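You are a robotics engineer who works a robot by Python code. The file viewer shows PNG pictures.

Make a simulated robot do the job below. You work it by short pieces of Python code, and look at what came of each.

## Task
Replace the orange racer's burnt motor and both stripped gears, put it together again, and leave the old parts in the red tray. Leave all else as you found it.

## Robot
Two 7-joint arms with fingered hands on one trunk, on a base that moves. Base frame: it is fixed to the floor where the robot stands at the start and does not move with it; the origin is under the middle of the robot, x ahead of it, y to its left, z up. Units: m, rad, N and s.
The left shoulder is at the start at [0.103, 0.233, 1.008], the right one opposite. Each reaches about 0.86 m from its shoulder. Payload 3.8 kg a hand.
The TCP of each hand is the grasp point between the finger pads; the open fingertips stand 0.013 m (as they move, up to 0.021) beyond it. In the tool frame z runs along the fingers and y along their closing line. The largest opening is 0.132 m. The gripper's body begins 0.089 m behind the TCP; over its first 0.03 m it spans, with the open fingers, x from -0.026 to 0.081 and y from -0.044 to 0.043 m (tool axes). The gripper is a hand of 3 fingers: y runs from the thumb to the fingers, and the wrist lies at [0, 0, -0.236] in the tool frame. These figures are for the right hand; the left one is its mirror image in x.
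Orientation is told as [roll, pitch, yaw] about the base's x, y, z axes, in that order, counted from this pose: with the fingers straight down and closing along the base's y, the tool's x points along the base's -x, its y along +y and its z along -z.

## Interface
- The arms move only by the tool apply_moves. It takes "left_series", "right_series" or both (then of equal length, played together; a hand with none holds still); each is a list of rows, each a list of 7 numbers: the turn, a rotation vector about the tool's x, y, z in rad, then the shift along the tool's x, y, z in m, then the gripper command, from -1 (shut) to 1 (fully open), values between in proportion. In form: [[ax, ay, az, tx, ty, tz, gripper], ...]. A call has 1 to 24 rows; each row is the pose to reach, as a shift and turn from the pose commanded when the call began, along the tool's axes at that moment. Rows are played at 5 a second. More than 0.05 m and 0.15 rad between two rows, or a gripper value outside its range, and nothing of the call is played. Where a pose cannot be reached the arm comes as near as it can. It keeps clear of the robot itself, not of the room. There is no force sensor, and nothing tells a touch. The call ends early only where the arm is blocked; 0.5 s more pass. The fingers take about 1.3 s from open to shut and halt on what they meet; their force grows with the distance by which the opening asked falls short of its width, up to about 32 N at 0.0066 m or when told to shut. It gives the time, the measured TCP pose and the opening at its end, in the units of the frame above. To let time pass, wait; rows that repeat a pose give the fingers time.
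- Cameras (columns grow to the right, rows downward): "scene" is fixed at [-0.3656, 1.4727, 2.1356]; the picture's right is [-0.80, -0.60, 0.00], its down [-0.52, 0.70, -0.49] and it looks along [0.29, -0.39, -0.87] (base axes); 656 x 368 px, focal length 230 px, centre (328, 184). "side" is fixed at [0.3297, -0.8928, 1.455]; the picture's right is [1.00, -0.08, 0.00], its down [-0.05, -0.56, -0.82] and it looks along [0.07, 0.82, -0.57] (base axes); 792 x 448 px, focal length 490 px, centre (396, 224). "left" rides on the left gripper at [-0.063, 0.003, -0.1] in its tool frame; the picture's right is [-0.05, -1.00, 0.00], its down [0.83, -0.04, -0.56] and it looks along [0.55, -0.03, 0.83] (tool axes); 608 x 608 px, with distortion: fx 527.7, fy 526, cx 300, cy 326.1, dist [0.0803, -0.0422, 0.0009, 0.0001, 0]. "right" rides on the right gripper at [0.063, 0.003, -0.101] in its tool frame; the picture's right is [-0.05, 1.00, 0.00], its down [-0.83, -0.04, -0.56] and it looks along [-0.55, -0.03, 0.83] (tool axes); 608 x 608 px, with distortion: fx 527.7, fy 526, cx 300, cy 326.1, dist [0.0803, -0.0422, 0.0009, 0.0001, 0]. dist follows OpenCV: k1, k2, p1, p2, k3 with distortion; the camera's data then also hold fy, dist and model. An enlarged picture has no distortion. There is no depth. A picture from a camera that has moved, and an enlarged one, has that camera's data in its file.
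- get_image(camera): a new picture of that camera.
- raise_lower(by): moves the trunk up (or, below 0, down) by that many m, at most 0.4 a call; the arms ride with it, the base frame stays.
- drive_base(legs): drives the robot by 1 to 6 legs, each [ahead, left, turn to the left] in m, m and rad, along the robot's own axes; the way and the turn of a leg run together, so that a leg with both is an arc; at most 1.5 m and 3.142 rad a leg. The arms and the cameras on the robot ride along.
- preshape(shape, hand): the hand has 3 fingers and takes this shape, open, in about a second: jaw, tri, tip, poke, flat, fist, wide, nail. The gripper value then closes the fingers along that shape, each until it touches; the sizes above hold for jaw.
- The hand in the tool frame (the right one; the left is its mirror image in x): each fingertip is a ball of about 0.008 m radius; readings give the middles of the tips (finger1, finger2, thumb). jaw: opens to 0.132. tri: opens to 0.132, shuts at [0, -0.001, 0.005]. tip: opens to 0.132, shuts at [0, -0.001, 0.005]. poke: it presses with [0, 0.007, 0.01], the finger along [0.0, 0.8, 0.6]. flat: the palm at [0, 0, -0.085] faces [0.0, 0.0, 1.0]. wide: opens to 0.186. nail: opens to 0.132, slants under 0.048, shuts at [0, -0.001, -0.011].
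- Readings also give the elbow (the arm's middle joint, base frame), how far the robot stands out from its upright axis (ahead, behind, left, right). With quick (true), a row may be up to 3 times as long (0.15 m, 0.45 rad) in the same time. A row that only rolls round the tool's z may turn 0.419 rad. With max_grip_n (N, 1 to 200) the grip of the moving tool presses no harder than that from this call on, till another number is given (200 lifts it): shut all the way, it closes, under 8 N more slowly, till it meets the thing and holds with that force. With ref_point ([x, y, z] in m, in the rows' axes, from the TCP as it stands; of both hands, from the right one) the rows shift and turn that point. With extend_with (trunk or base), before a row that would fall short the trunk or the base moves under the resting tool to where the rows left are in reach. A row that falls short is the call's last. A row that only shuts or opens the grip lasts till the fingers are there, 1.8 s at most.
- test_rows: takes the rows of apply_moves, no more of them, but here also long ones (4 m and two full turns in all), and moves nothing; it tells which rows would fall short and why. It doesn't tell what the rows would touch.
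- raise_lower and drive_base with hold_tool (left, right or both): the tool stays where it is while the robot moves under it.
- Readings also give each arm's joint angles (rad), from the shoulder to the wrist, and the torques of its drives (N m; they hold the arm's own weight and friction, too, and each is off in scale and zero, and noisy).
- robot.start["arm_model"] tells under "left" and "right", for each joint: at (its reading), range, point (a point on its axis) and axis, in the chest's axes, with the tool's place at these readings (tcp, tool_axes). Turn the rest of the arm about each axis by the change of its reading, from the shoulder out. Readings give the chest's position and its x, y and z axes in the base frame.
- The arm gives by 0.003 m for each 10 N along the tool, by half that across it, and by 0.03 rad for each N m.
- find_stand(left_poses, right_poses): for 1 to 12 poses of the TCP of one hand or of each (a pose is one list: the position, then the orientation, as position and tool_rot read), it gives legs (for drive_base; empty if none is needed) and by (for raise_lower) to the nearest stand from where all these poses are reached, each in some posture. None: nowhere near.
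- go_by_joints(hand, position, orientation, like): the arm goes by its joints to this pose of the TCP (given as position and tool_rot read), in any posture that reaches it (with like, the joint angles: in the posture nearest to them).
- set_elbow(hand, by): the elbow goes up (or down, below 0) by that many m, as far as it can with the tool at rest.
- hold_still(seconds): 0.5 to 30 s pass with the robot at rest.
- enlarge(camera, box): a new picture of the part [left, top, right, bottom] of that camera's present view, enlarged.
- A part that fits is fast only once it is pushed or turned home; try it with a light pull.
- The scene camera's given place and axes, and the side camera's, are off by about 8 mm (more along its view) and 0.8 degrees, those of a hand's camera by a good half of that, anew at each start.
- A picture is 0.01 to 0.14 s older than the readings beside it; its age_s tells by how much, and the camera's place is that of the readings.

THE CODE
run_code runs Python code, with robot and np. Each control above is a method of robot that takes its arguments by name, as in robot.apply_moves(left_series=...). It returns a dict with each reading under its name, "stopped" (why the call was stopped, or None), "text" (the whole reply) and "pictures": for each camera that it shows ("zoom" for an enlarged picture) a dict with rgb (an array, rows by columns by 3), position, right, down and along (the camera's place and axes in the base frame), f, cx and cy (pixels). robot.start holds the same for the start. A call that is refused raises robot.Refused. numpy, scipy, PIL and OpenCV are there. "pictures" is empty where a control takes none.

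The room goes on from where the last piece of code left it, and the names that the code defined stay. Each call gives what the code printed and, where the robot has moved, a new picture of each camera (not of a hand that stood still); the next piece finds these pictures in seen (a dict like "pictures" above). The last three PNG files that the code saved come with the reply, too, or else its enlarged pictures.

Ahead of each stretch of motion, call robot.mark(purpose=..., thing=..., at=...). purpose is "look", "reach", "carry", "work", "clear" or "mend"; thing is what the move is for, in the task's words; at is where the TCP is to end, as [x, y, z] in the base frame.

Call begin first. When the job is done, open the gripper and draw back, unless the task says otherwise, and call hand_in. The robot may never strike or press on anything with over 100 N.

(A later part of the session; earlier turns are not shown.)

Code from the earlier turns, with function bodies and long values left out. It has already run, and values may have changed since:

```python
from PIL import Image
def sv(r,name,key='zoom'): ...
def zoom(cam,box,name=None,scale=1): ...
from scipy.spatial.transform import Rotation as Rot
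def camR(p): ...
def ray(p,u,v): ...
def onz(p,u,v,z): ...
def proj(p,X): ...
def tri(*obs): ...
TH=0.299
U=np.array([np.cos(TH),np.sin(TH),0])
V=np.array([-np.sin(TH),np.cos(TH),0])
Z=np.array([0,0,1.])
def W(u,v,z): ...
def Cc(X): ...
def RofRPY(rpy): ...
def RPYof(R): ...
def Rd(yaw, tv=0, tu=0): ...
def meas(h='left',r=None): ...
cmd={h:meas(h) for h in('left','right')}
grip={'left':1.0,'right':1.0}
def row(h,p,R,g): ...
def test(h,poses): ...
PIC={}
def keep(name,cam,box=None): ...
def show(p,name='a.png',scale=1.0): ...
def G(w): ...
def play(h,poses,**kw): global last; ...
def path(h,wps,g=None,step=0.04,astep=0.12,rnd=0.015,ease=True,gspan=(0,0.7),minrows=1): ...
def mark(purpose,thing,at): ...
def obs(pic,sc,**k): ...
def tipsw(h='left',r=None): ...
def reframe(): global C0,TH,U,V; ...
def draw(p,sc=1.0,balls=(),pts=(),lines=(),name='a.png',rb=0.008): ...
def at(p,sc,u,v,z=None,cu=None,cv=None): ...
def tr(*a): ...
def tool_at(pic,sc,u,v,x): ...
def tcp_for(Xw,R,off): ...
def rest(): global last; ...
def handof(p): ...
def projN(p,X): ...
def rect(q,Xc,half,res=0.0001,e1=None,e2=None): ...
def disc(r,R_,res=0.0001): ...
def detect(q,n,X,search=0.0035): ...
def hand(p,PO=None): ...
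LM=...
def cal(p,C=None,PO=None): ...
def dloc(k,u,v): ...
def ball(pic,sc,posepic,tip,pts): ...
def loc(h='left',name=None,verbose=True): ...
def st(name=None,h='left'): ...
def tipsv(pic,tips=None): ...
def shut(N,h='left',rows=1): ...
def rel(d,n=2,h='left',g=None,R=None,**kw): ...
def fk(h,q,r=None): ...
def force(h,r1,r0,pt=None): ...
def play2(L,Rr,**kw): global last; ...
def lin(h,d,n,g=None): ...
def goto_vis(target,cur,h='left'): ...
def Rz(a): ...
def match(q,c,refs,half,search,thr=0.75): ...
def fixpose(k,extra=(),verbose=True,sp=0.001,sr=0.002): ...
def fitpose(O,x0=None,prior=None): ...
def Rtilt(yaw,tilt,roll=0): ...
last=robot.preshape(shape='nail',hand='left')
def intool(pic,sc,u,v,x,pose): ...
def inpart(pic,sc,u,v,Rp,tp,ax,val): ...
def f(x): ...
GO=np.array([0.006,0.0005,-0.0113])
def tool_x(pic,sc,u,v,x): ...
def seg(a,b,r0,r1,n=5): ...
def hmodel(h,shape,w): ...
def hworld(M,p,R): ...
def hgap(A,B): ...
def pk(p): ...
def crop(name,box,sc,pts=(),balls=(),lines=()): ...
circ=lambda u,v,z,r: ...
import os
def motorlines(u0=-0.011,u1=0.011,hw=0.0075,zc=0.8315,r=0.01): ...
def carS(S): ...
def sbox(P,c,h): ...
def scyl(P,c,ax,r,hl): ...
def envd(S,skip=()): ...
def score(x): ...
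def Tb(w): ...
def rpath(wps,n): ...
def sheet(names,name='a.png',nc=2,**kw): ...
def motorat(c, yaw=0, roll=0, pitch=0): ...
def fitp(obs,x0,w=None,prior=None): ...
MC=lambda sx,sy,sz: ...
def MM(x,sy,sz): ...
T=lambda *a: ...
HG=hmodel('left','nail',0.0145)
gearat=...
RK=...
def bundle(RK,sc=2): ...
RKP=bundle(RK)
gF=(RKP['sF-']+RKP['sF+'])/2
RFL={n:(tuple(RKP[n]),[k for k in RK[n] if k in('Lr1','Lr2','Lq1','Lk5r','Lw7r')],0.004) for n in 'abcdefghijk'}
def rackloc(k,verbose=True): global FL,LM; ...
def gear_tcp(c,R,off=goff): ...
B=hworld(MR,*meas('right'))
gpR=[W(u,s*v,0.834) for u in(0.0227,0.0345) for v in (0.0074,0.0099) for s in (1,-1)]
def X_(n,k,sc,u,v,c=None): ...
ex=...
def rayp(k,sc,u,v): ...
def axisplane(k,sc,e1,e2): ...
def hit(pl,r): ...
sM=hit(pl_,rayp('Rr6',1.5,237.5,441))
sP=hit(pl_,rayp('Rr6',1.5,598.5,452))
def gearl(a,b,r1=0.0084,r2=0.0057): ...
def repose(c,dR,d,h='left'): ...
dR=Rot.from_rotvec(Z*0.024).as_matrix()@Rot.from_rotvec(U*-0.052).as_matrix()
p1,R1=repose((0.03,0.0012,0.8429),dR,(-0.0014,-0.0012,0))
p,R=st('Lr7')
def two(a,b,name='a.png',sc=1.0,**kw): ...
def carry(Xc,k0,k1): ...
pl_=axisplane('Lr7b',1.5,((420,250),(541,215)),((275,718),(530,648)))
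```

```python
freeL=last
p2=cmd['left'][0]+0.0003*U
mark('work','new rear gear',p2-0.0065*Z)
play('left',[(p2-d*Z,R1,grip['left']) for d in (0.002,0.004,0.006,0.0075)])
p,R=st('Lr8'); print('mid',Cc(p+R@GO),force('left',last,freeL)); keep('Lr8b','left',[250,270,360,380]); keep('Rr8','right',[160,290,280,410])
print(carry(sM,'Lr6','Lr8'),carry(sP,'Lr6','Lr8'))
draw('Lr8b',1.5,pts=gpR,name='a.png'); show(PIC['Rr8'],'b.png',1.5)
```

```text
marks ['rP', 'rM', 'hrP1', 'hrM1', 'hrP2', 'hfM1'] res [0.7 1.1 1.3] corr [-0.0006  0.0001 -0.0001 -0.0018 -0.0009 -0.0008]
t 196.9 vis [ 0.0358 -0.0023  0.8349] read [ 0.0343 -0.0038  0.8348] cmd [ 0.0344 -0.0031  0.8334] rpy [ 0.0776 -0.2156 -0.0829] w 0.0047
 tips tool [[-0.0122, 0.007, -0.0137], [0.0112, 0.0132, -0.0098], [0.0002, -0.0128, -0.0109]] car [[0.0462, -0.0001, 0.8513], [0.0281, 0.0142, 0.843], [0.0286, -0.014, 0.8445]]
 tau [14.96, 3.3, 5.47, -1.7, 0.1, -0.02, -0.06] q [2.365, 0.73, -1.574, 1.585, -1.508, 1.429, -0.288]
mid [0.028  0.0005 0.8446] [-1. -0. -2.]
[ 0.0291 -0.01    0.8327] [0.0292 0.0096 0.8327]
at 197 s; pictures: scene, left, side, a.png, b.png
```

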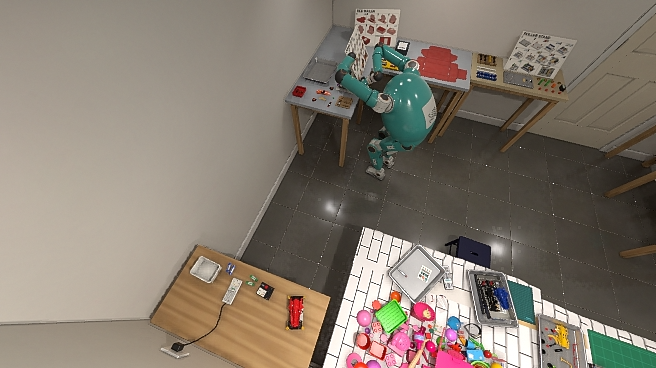

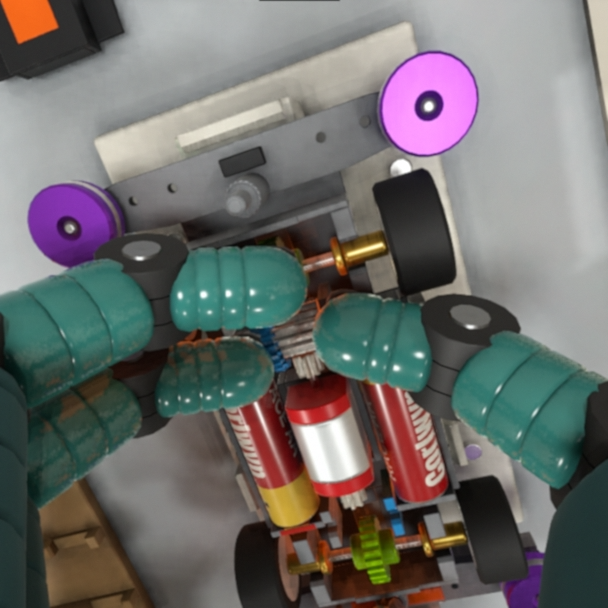

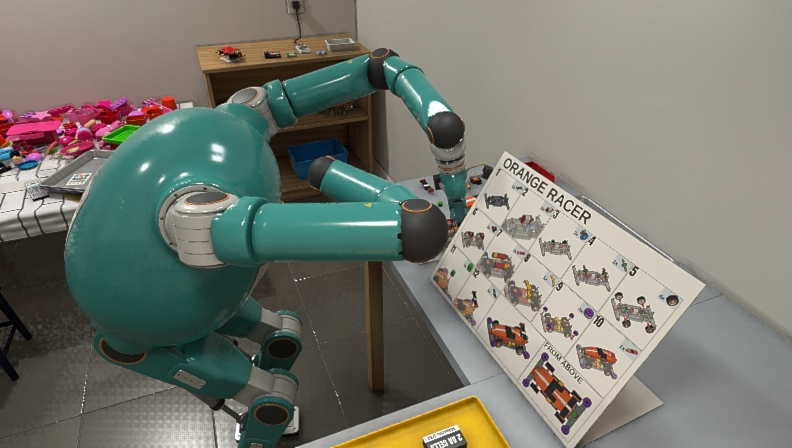

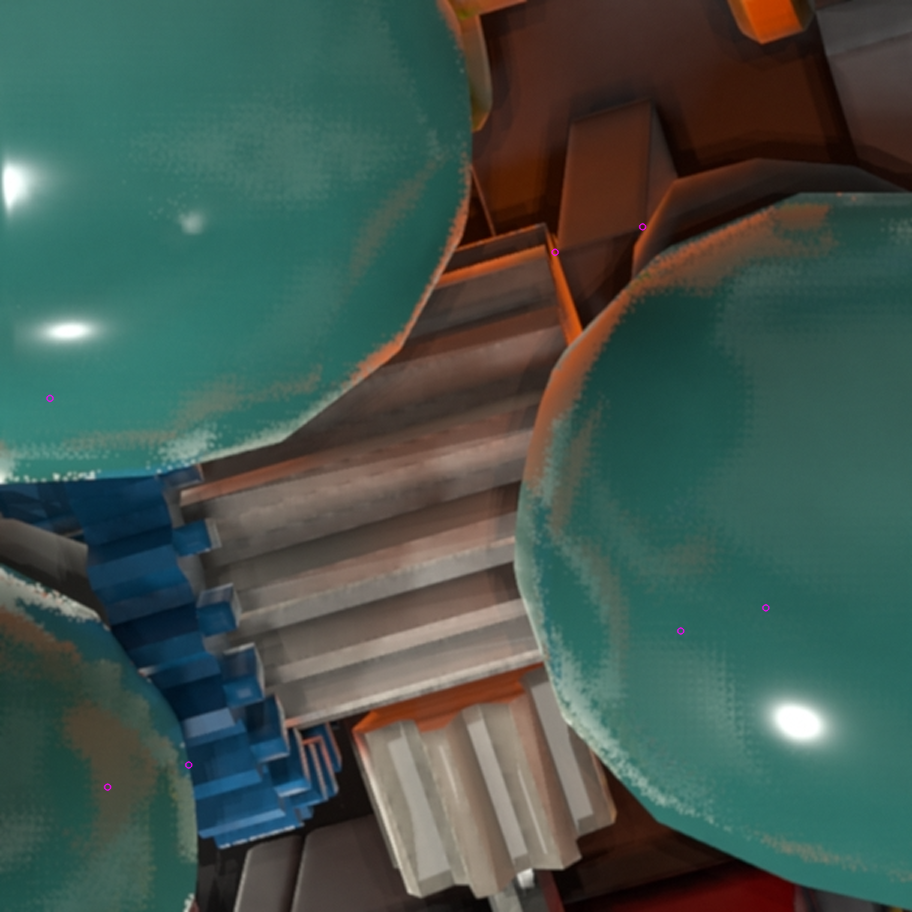

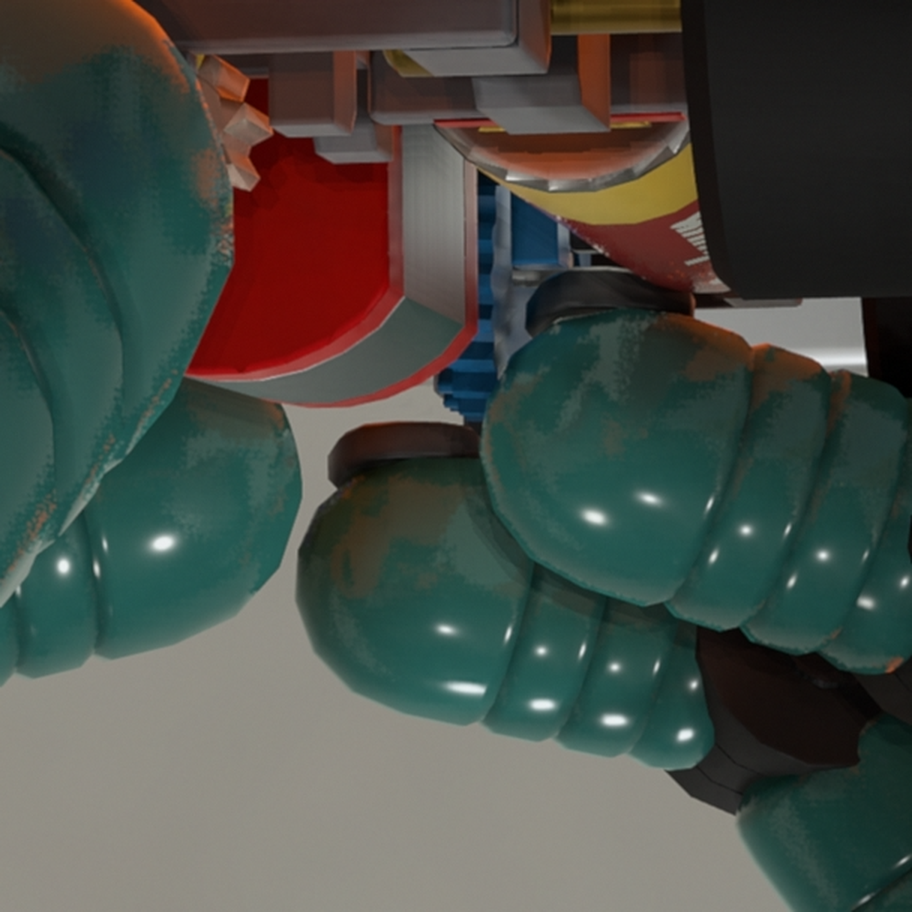

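```python
p3=cmd['left'][0]
mark('work','new rear gear',p3-0.001*Z)
play('left',[(p3-d*Z-0.0004*U,R1,grip['left']) for d in (0.0015,0.003)])
p,R=st('Lr9'); print('mid',Cc(p+R@GO),force('left',last,freeL)); keep('Lr9b','left',[250,270,360,380]); keep('Rr9','right',[160,290,280,410])
two('Lr8b','Lr9b','a.png'); two('Rr8','Rr9','b.png')
```

```text
marks ['rP', 'rM', 'hrP1', 'hrM1', 'hrP2', 'hfM1'] res [1.2 1.4 1.4] corr [-0.0006  0.0001  0.0001 -0.0017 -0.0009 -0.0007]
t 197.8 vis [ 0.0358 -0.0025  0.8343] read [ 0.0343 -0.0041  0.8343] cmd [ 0.034  -0.0031  0.8304] rpy [ 0.0771 -0.2162 -0.0829] w 0.0047
 tips tool [[-0.012, 0.0071, -0.0127], [0.0118, 0.0127, -0.0115], [0.0002, -0.0128, -0.0109]] car [[0.0463, -0.0001, 0.8497], [0.027, 0.0138, 0.8439], [0.0286, -0.0142, 0.8439]]
 tau [12.03, 2.52, 3.48, -0.57, 0.46, -0.12, -0.03] q [2.363, 0.728, -1.574, 1.583, -1.51, 1.429, -0.288]
mid [0.028  0.0003 0.844 ] [-1.3 -0.3 -8.2]
at 198 s; pictures: scene, side, a.png, b.png
```

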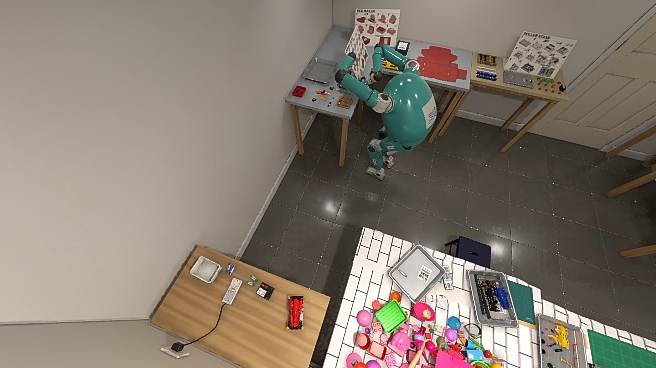

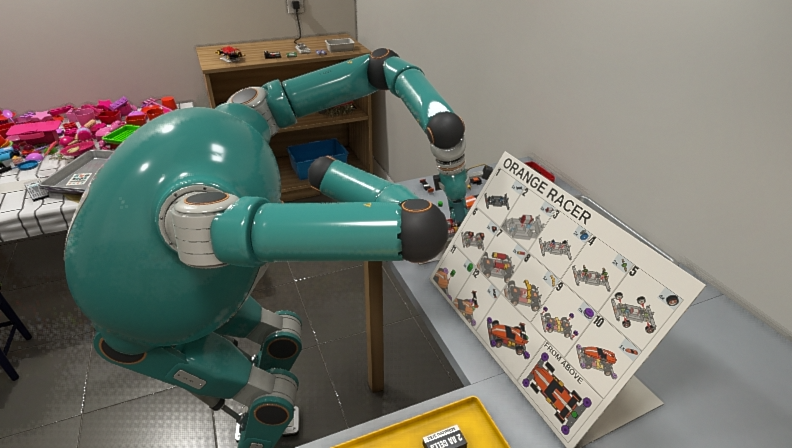

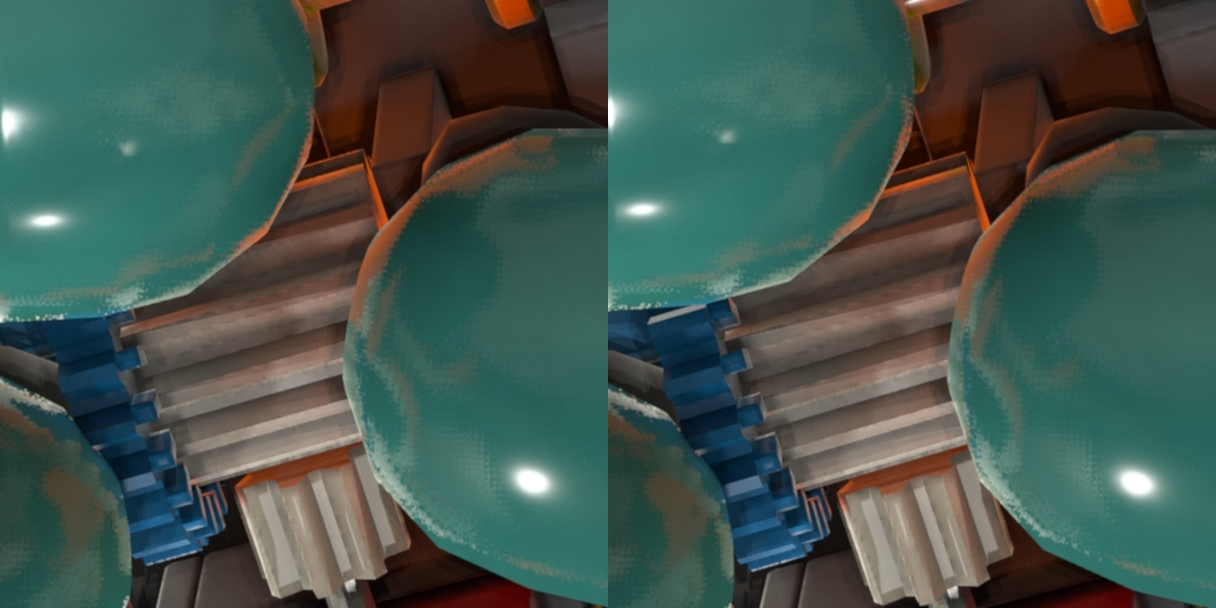

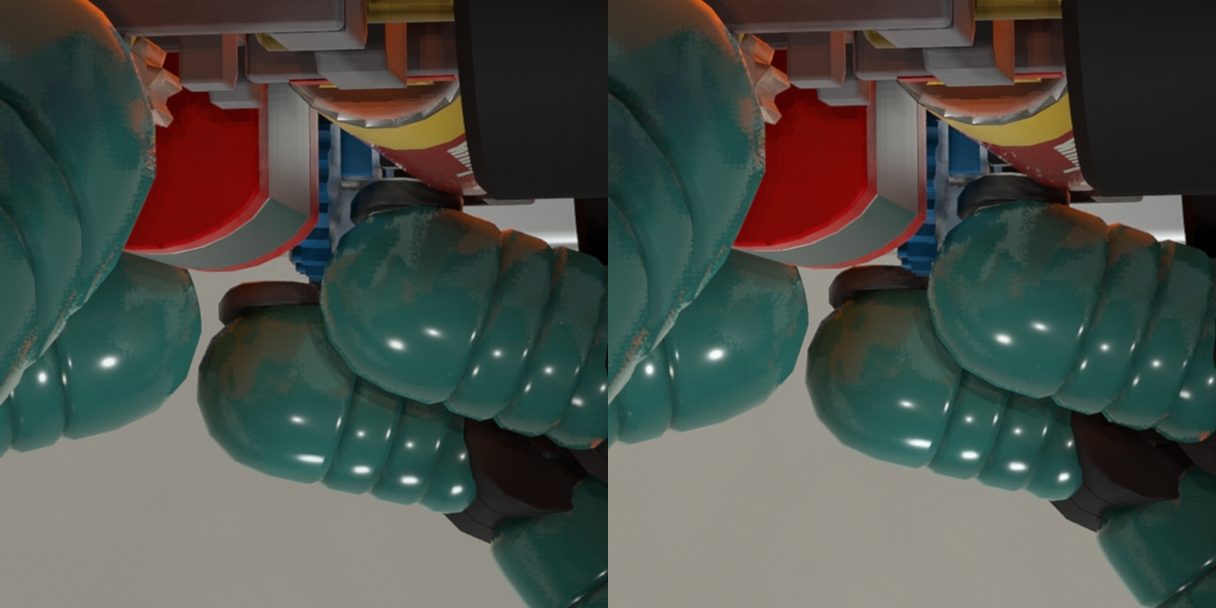

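```python
pz=lambda z: np.r_[cmd['left'][0][:2],z]
mark('work','new rear gear',pz(0.834))
play('left',[(pz(0.8335),R1,G(0.006)),(pz(0.8345),R1,G(0.0095)),(pz(0.8361),R1,G(0.0095))])
p,R=st('Lr10'); print('mid',Cc(p+R@GO)); keep('Rr10','right',[160,290,280,410]); keep('Lr10b','left',[250,270,360,380])
two('Lr9b','Lr10b','a.png'); two('Rr9','Rr10','b.png')
```

```text
marks ['rP', 'rM', 'hrP1', 'hrM1', 'hrP2', 'hfM1'] res [1.  1.  1.3] corr [-0.0001 -0.0004  0.0006 -0.0014 -0.001  -0.0009]
t 198.9 vis [ 0.0351 -0.0025  0.8355] read [ 0.0343 -0.0028  0.8349] cmd [ 0.034  -0.0031  0.8361] rpy [ 0.0763 -0.215  -0.0833] w 0.0095
 tips tool [[-0.0121, 0.0106, -0.0119], [0.0121, 0.0141, -0.011], [0.0005, -0.0149, -0.0117]] car [[0.0472, 0.0031, 0.8505], [0.0267, 0.0152, 0.8447], [0.0267, -0.0161, 0.8457]]
 tau [16.49, 5.25, 6.24, -1.34, -0.18, 0.12, -0.04] q [2.367, 0.73, -1.573, 1.587, -1.508, 1.433, -0.288]
mid [0.0273 0.0003 0.8453]
at 199 s; pictures: scene, left, side, a.png, b.png
```

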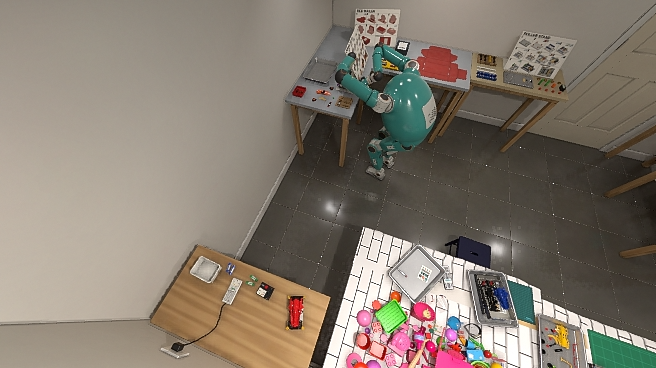

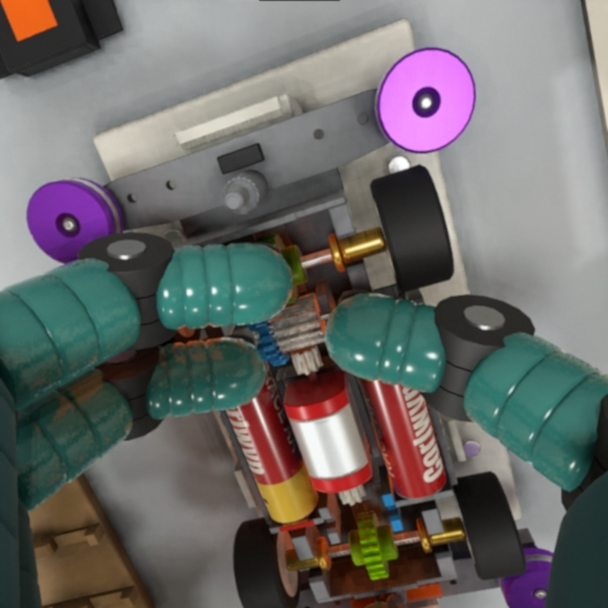

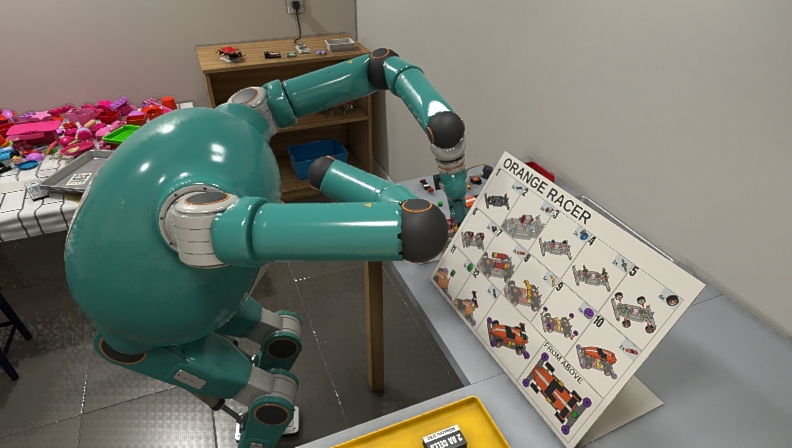

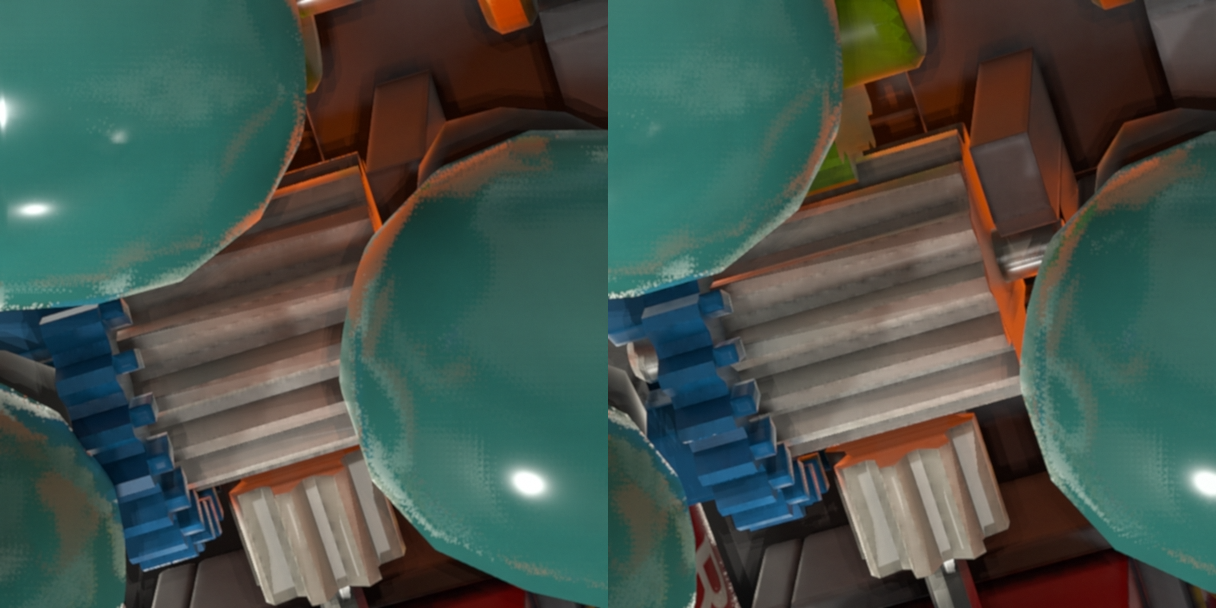

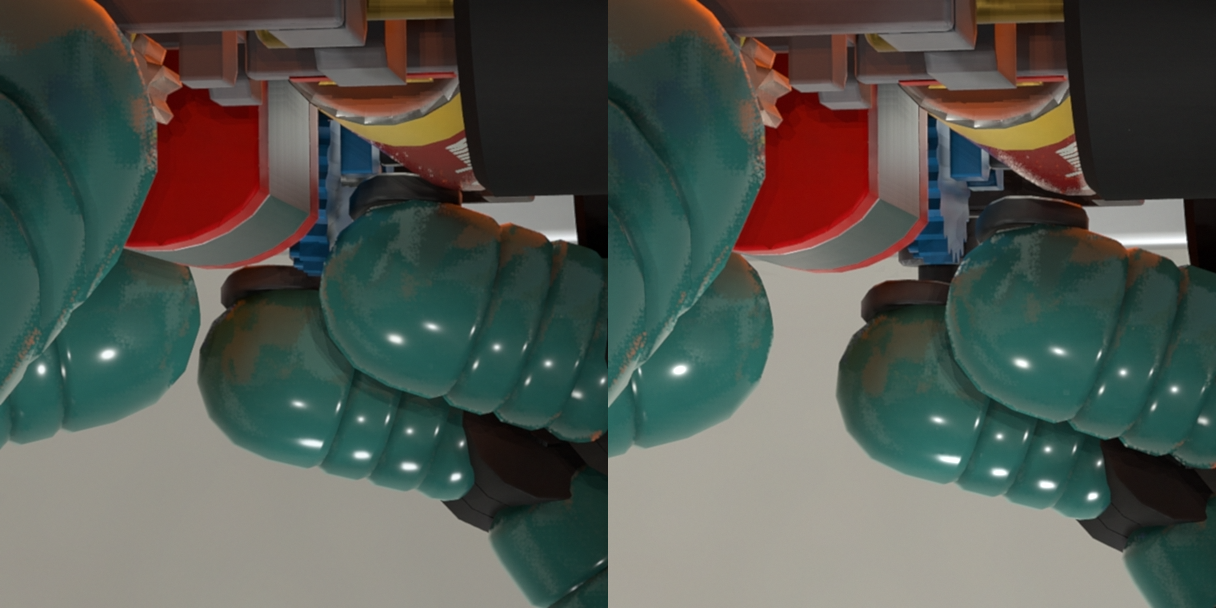

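```python
print('old front stub',tr(('Lh5a',1.5,320,328),('Lh9a',1.5,570,600)))
print('old front disc top',)
keep('Rr10c','right',[205,310,255,360]); keep('Rr10f','right')
fixpose('Rr10f',extra=[X_('pb','Rr10',1.0,951-608,177,(0.0227,0.0074,0.834)),X_('pg','Rr10',1.0,789-608,86,(-0.0345,0.0074,0.834)),X_('pb2','Rr10',1.0,1003-608,190,(0.0345,0.0099,0.834))],sp=0.002,sr=0.005)
print('new disc top',at('Rr10',1,938-608,265,cu=0.0285))
print('new stub',at('Lr10b',1,1025-608,258,cu=0.0285),at('Lr10b',1,1025-608,258,z=0.832))
print('old stub  ',at('Lh9a',1.5,570,600,cu=-0.0285),at('Lh9a',1.5,570,600,z=0.832))
Image.fromarray(crop('Rr10c',(0,0,608,608),1.2)).save('a.png'); os.remove('_t.png')
sheet(['Lg1a','Lg2a','Lg3a','Lg5a'],'b.png')
```

```text
old front stub (array([-0.0287,  0.0078,  0.832 ]), [0.0003, 0.0003])
old front disc top
 marks ['pb', 'pg', 'pb2'] res [0.2 0.2 0.3] corr [ 0.0017  0.0001  0.0003  0.0009 -0.0016  0.0002]
new disc top [0.0285 0.0054 0.8405]
new stub [ 0.0285 -0.008   0.8319] [ 0.0285 -0.008   0.832 ]
old stub   [-0.0285  0.008   0.8312] [-0.0287  0.0081  0.832 ]
at 199 s; pictures: a.png, b.png
```

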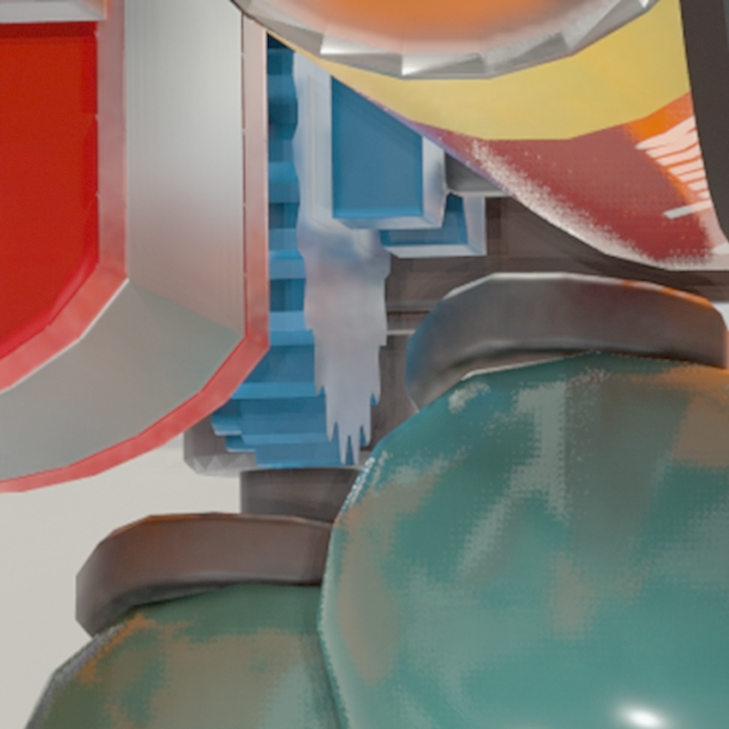

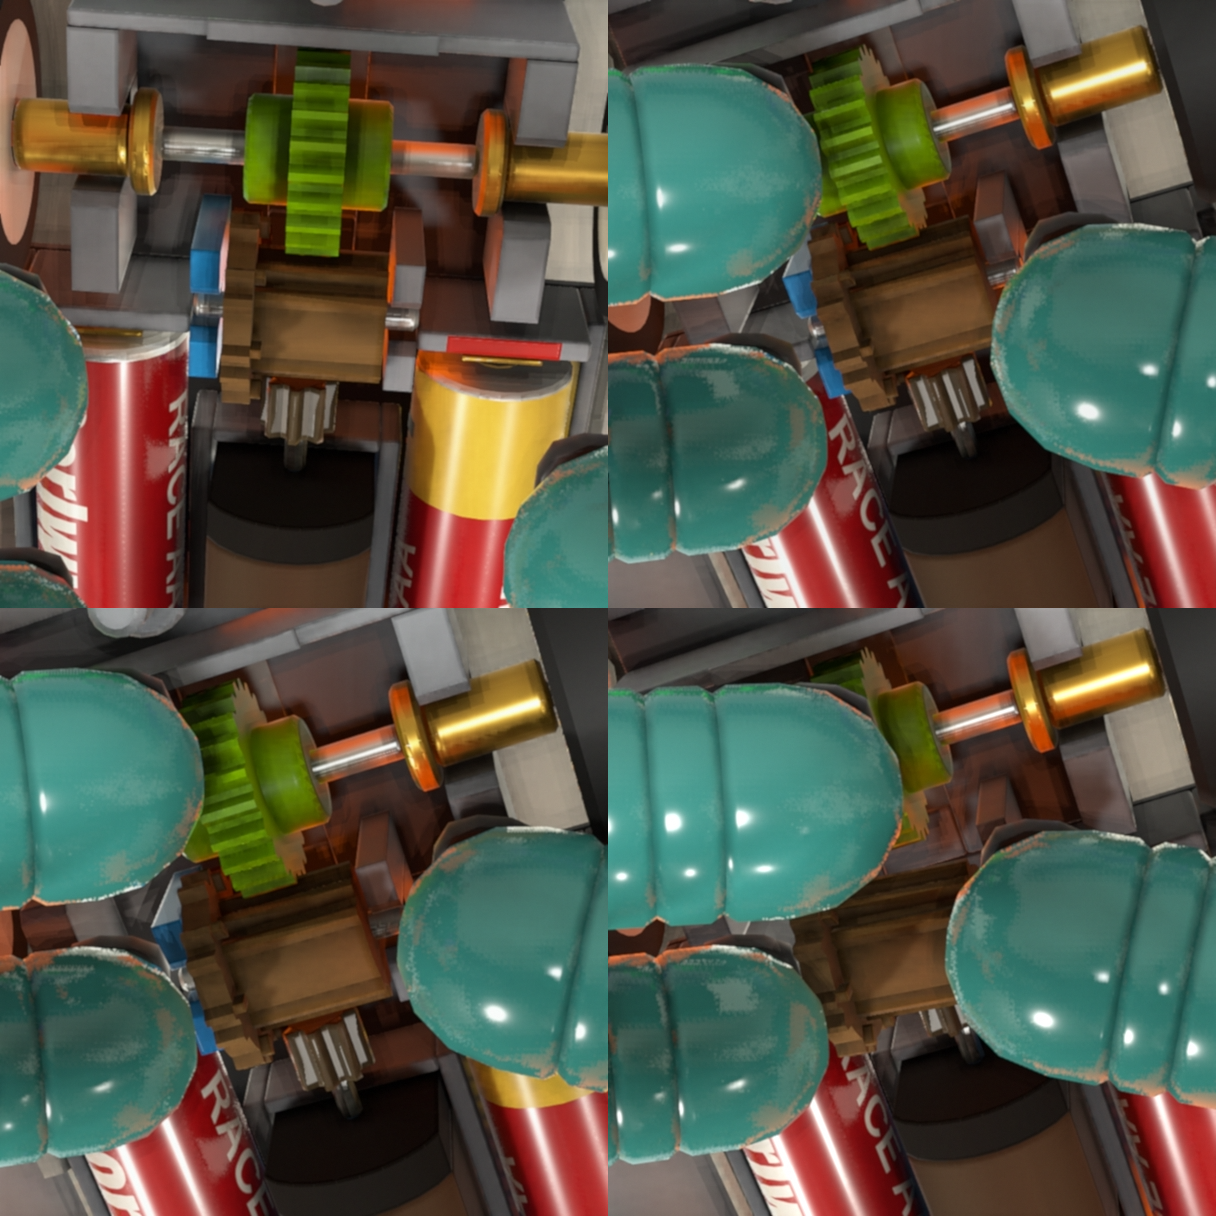

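```python
pa=cmd['left'][0]+0.0004*U; pz=lambda z: np.r_[pa[:2],z]
mark('work','new rear gear',pz(0.8355))
play('left',[(pz(0.8361),R1,G(0.003))]*2+[(pz(0.834),R1,G(0.003)),(pz(0.8325),R1,G(0.003))],max_grip_n=10)
p,R=st('Lr11'); print('mid',Cc(p+R@GO),force('left',last,freeL)); keep('Rr11','right',[190,300,270,380]); keep('Lr11b','left',[250,270,360,380])
if last['left_fingertips'][2][1]<-0.011:
    play('left',[(pz(0.835),R1,G(0.003)),(pz(0.8372),R1,G(0.003))])
    p,R=st('Lr12'); print('mid',Cc(p+R@GO),force('left',last,freeL)); keep('Rr12','right',[190,300,270,380]); keep('Lr12b','left',[250,270,360,380])
    two('Lr11b','Lr12b','a.png'); two('Rr11','Rr12','b.png')
else: two('Lr11b','Rr11','a.png')
```

```text
marks ['rP', 'rM', 'hrP1', 'hrM1', 'hfM1'] res [0.8 0.9 1.3] corr [ 0.0007  0.0001 -0.0038 -0.0011 -0.0013 -0.0006]
t 200.6 vis [ 0.0355 -0.0009  0.8352] read [ 0.0334 -0.0023  0.8354] cmd [ 0.0344 -0.0031  0.8325] rpy [ 0.0777 -0.2154 -0.0805] w 0.004
 tips tool [[-0.011, 0.011, -0.0105], [0.0123, 0.0109, -0.0101], [-0.0002, -0.0096, -0.0122]] car [[0.047, 0.0054, 0.8487], [0.0259, 0.0138, 0.8433], [0.0295, -0.0098, 0.8464]]
 tau [14.4, 2.45, 5.9, -1.36, -0.03, -0.83, -0.07] q [2.365, 0.731, -1.573, 1.587, -1.51, 1.431, -0.288]
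mid [0.0276 0.0018 0.845 ] [-0.4 -3.5 -3.9]
at 201 s; pictures: scene, left, side, a.png
```

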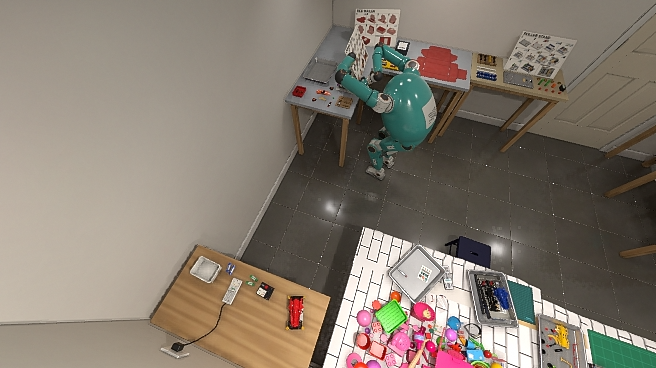

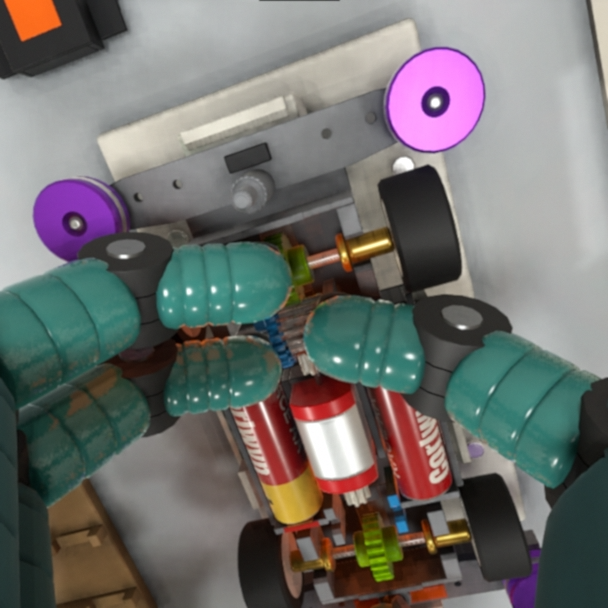

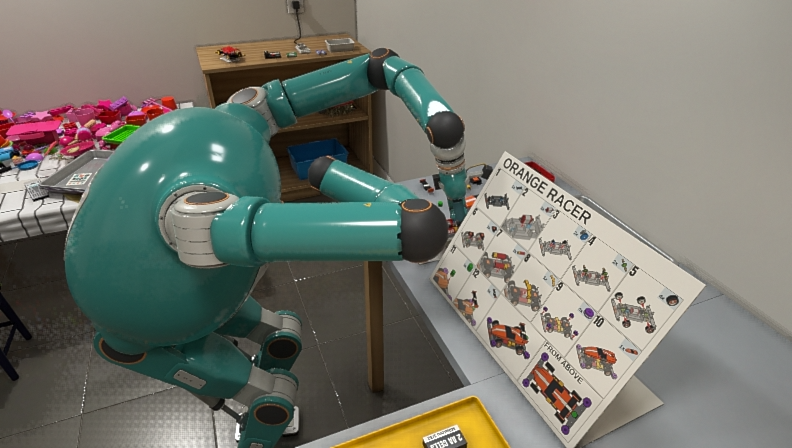

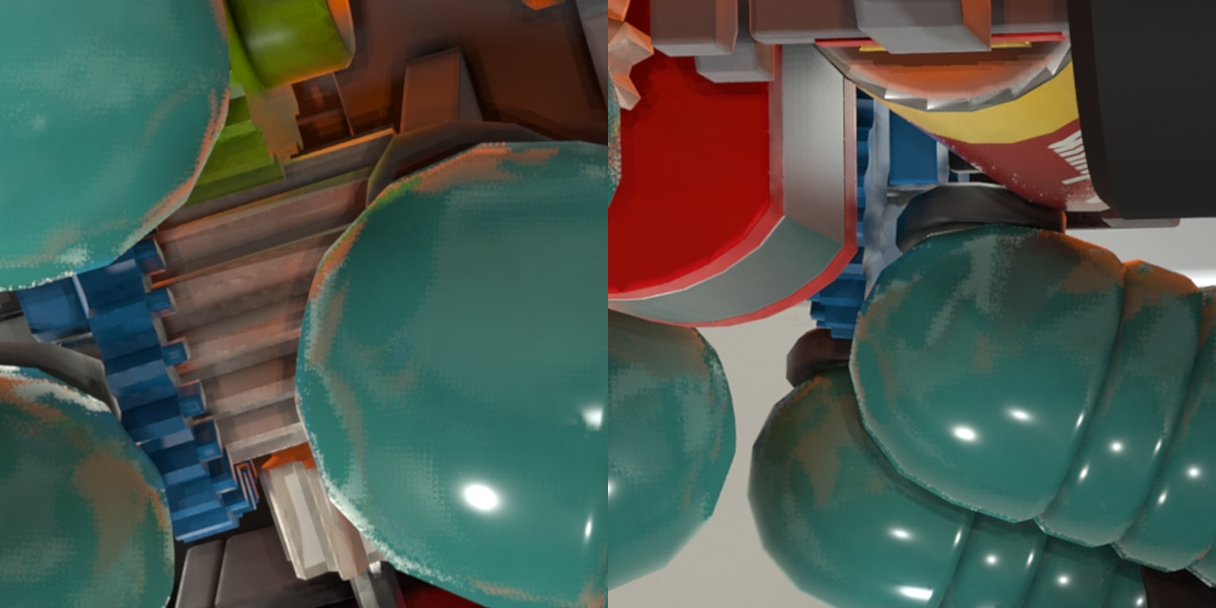

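```python
Rp=Rd(TH-0.38,-0.20,0.09); TN=np.array([0,-0.0132,-0.0117])
bias=np.array([0.0009,0.0009,0.0002])  # vis - cmd
pp=tcp_for(W(*(np.array([0.0268,-0.0035,0.8466])-bias)),Rp,TN)
S=hworld(hmodel('left','nail',0.0095),pp,Rp); D=envd(S); print({k:round(v.min(),4) for k,v in D.items() if v.min()<0.004})
mark('work','new rear gear',pp)
pc=cmd['left'][0]
play('left',[(pc+0.004*Z,R1,G(0.008)),(pp+0.003*Z,Rp,G(0.008)),(pp,Rp,G(0.008)),(pp-0.002*Z,Rp,G(0.008)),(pp-0.004*Z,Rp,G(0.008))])
p,R=st('Lr13'); print(force('left',last,freeL)); keep('Rr13','right',[190,300,270,380]); keep('Lr13b','left',[230,250,380,400])
two('Lr13b','Rr13','a.png')
```

```text
{'wall1': np.float64(0.0036), 'cell-1': np.float64(0.0012), 'motor': np.float64(0.004)}
 marks ['rP', 'rM', 'hrP1', 'hrM1', 'hrP2', 'hfM1', 'hfP2'] res [1.1 1.2 1.2] corr [-0.0016  0.0002 -0.0015 -0.0009 -0.0007 -0.0006]
t 201.9 vis [0.034  0.0089 0.8347] read [0.0331 0.0083 0.8344] cmd [0.033  0.0088 0.8331] rpy [ 0.1563 -0.1563 -0.0981] w 0.0085
 tips tool [[-0.0117, 0.0122, -0.0109], [0.0122, 0.0117, -0.011], [0.0003, -0.0124, -0.0131]] car [[0.0468, 0.0147, 0.849], [0.0249, 0.0234, 0.8453], [0.0266, -0.0035, 0.8455]]
 tau [13.64, 4.92, 4.51, -1.9, -0.37, 0.24, -0.09] q [2.381, 0.695, -1.602, 1.532, -1.459, 1.497, -0.335]
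[ 1.4  1.3 -3.7]
at 203 s; pictures: scene, left, side, a.png
```

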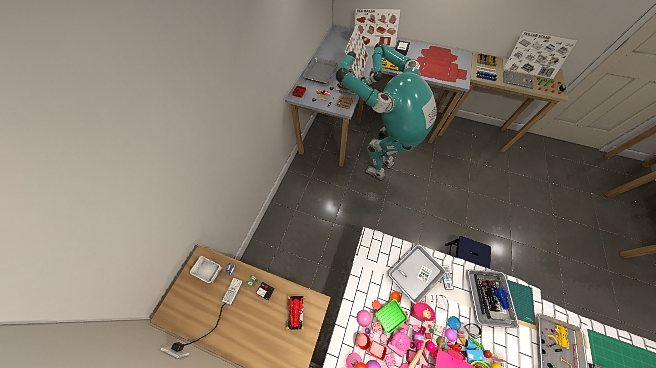

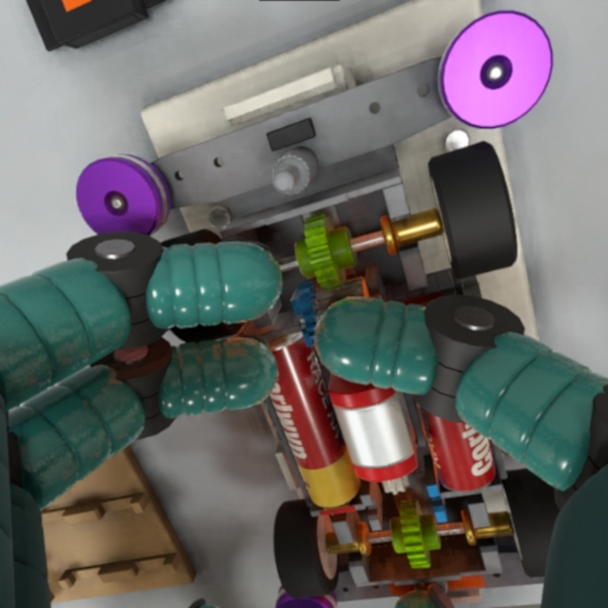

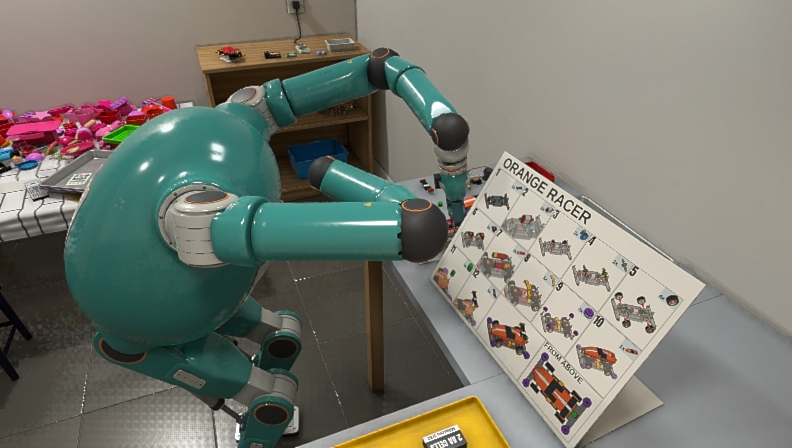

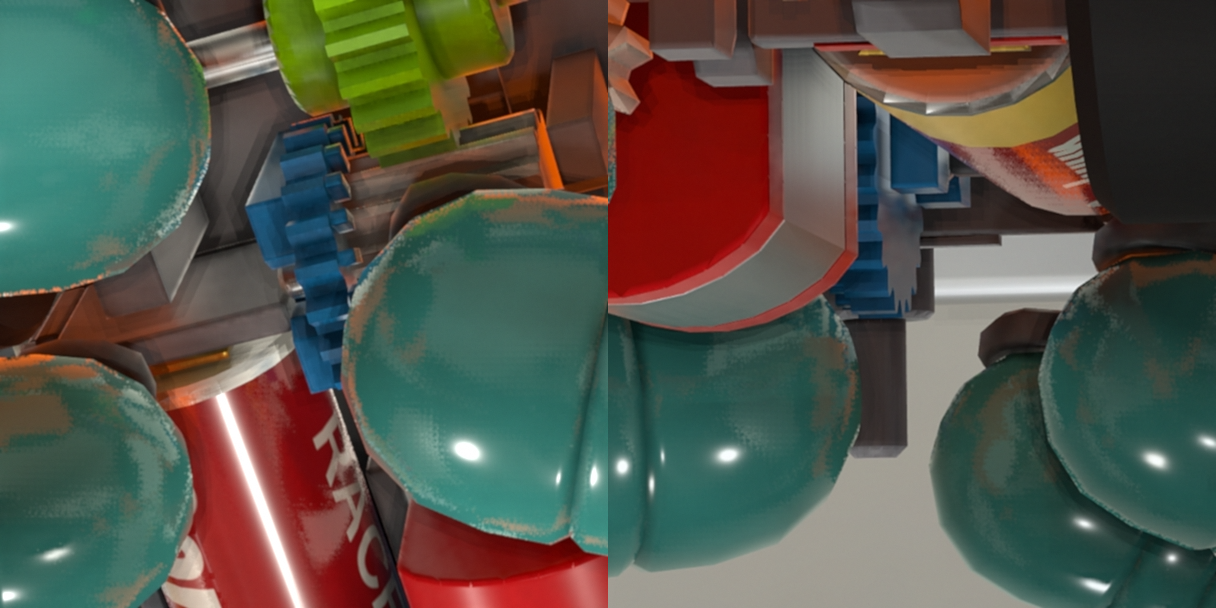

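```python
play('left',[(pp-0.0065*Z,Rp,G(0.008))])
p,R=st('Lr14'); print(force('left',last,freeL)); keep('Rr14','right',[190,300,270,380])
two('Rr13','Rr14','a.png')
```

```text
marks ['rP', 'rM', 'hrP1', 'hrM1', 'hrP2', 'hfM1', 'hfP2'] res [0.9 1.1 1.3] corr [-0.0017  0.0001 -0.0011 -0.0007 -0.0003 -0.0014]
t 203.5 vis [0.0334 0.0092 0.8345] read [0.0327 0.0085 0.8339] cmd [0.033  0.0088 0.8306] rpy [ 0.1525 -0.1597 -0.0975] w 0.0084
 tips tool [[-0.0117, 0.0122, -0.0109], [0.0122, 0.0117, -0.011], [-0.0006, -0.0121, -0.0114]] car [[0.0463, 0.0151, 0.8489], [0.0243, 0.0238, 0.8451], [0.0273, -0.0031, 0.8439]]
 tau [11.54, 4.15, 3.28, -0.51, -0.24, -0.01, -0.06] q [2.379, 0.696, -1.602, 1.536, -1.461, 1.496, -0.332]
[ 1.5  0.7 -8.6]
at 204 s; pictures: scene, side, a.png
```

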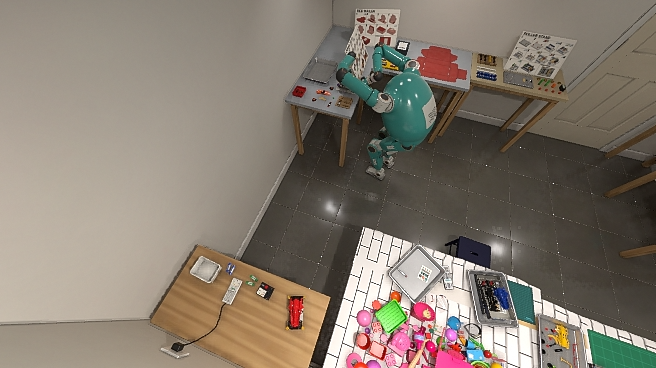

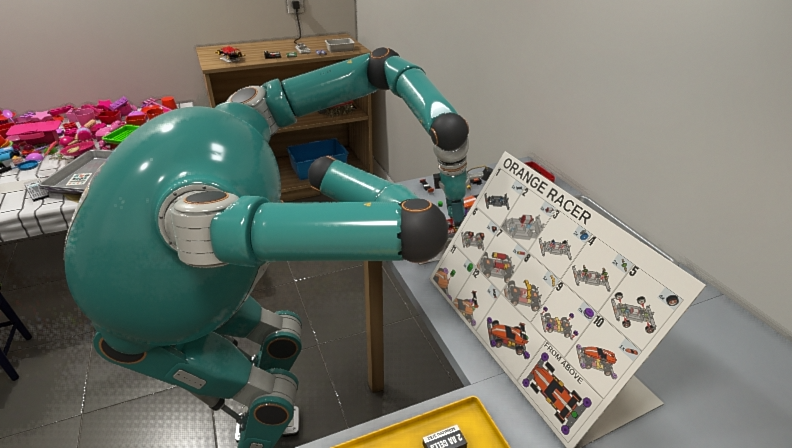

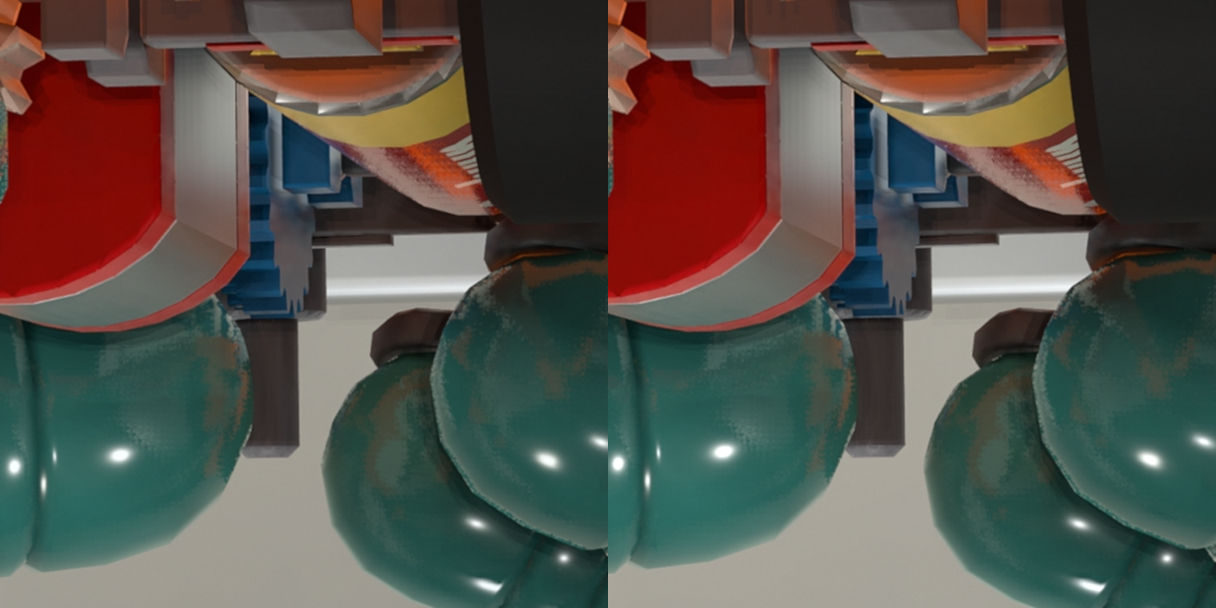

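```python
Rf3=Rd(TH+np.pi-0.40,0.23,-0.04)
pgf=tcp_for(W(gF[0]+0.0008,gF[1]-0.0002,gF[2]+0.0107),Rf3,GO)
p0=cmd['left'][0]
wp=[(p0+0.022*Z,Rd(TH-0.36,-0.19,0.07)),(W(0.035,0.06,0.875),Rd(TH+0.6,-0.06,0.03)),(W(0.03,0.16,0.87),Rd(TH+1.7,0.10,0)),(pgf+0.038*Z+0.006*U,Rd(TH+2.6,0.22,-0.035)),(pgf+0.013*Z,Rf3)]
LL=path('left',wp,g=G(0.0145),gspan=(0.3,0.8),rnd=0.012,step=0.036,astep=0.143)
print(len(LL),min(hgap(hworld(HG,*x[:2]),B) for x in LL), max(np.linalg.norm(Rot.from_matrix(a[1].T@b[1]).as_rotvec()) for a,b in zip(LL,LL[1:])))
tt=test('left',[x[:2] for x in LL[1::3]]+[LL[-1][:2],(pgf,Rf3)]); print(tt[:300])
```

```text
30 (0.0523, 3, 14) 0.13727747144804675
every row is in reach
left fingertips at the last pose, as now bent (base frame): [[0.445, 0.193, 0.812], [0.468, 0.19, 0.807], [0.459, 0.215, 0.807]]
at 204 s; pictures: scene, side
```

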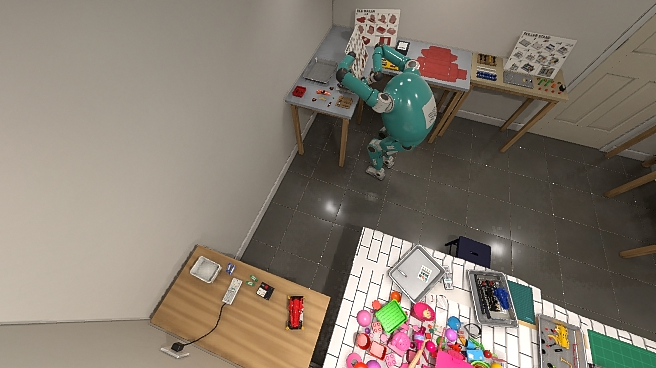

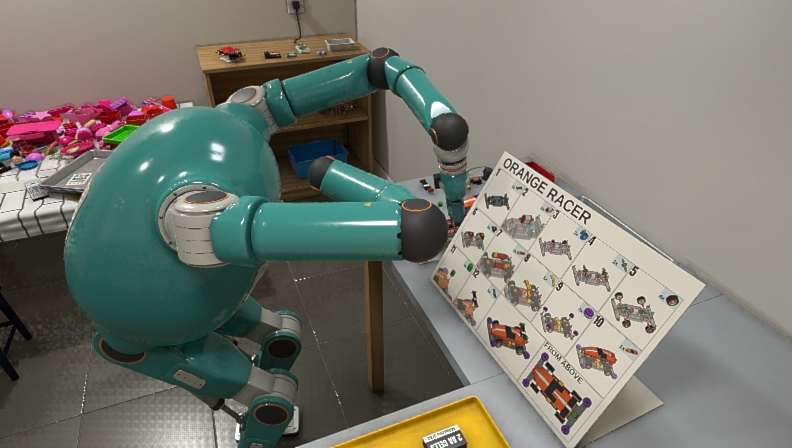

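```python
wp=[(p0+0.024*Z,Rd(TH-0.37,-0.20,0.08))]+wp[1:]
LL=path('left',wp,g=G(0.0145),gspan=(0.3,0.8),rnd=0.012,step=0.04,astep=0.2)
print(len(LL),[Cc(x[0]).round(3).tolist() for x in LL[:4]+LL[-4:]])
mark('reach','new front gear',pgf)
play('left',LL,quick=True)
RFL.update({n:(tuple(RKP[n]),[k for k in RK[n] if k in('Lr1','Lr2','Lq1','prk')],0.004) for n in 'abcdefghijklmnopA'})
keep('Ls1','left'); p,R=rackloc('Ls1'); print(Cc(p+R@GO),Cc(cmd['left'][0]+Rf3@GO),last['left_fingertips'],last['left_joint angles'])
keep('Ls1a','left',[200,170,420,390]); keep('Rs1','right',[190,300,270,380])
draw('Ls1',2,pts=[W(*RKP[n]) for n in RKP],name='a.png'); draw('Ls1a',1.5,lines=gearat(gF,-1),name='b.png'); two('Rr14','Rs1','c.png')
```

```text
22 [[0.033, 0.009, 0.834], [0.033, 0.009, 0.846], [0.033, 0.012, 0.856], [0.033, 0.019, 0.859], [-0.001, 0.214, 0.836], [-0.005, 0.216, 0.824], [-0.007, 0.216, 0.814], [-0.008, 0.216, 0.81]]
 no landmarks
[-0.0005  0.2145  0.8193] [-0.0003  0.2138  0.8203] [[-0.0119, 0.015, -0.0101], [0.0114, 0.0155, -0.0112], [-0.0005, -0.0156, -0.0118]] [2.391, 1.351, -1.845, 1.916, -1.068, 1.326, 2.374]
at 209 s; pictures: scene, left, side, a.png, b.png, c.png
```

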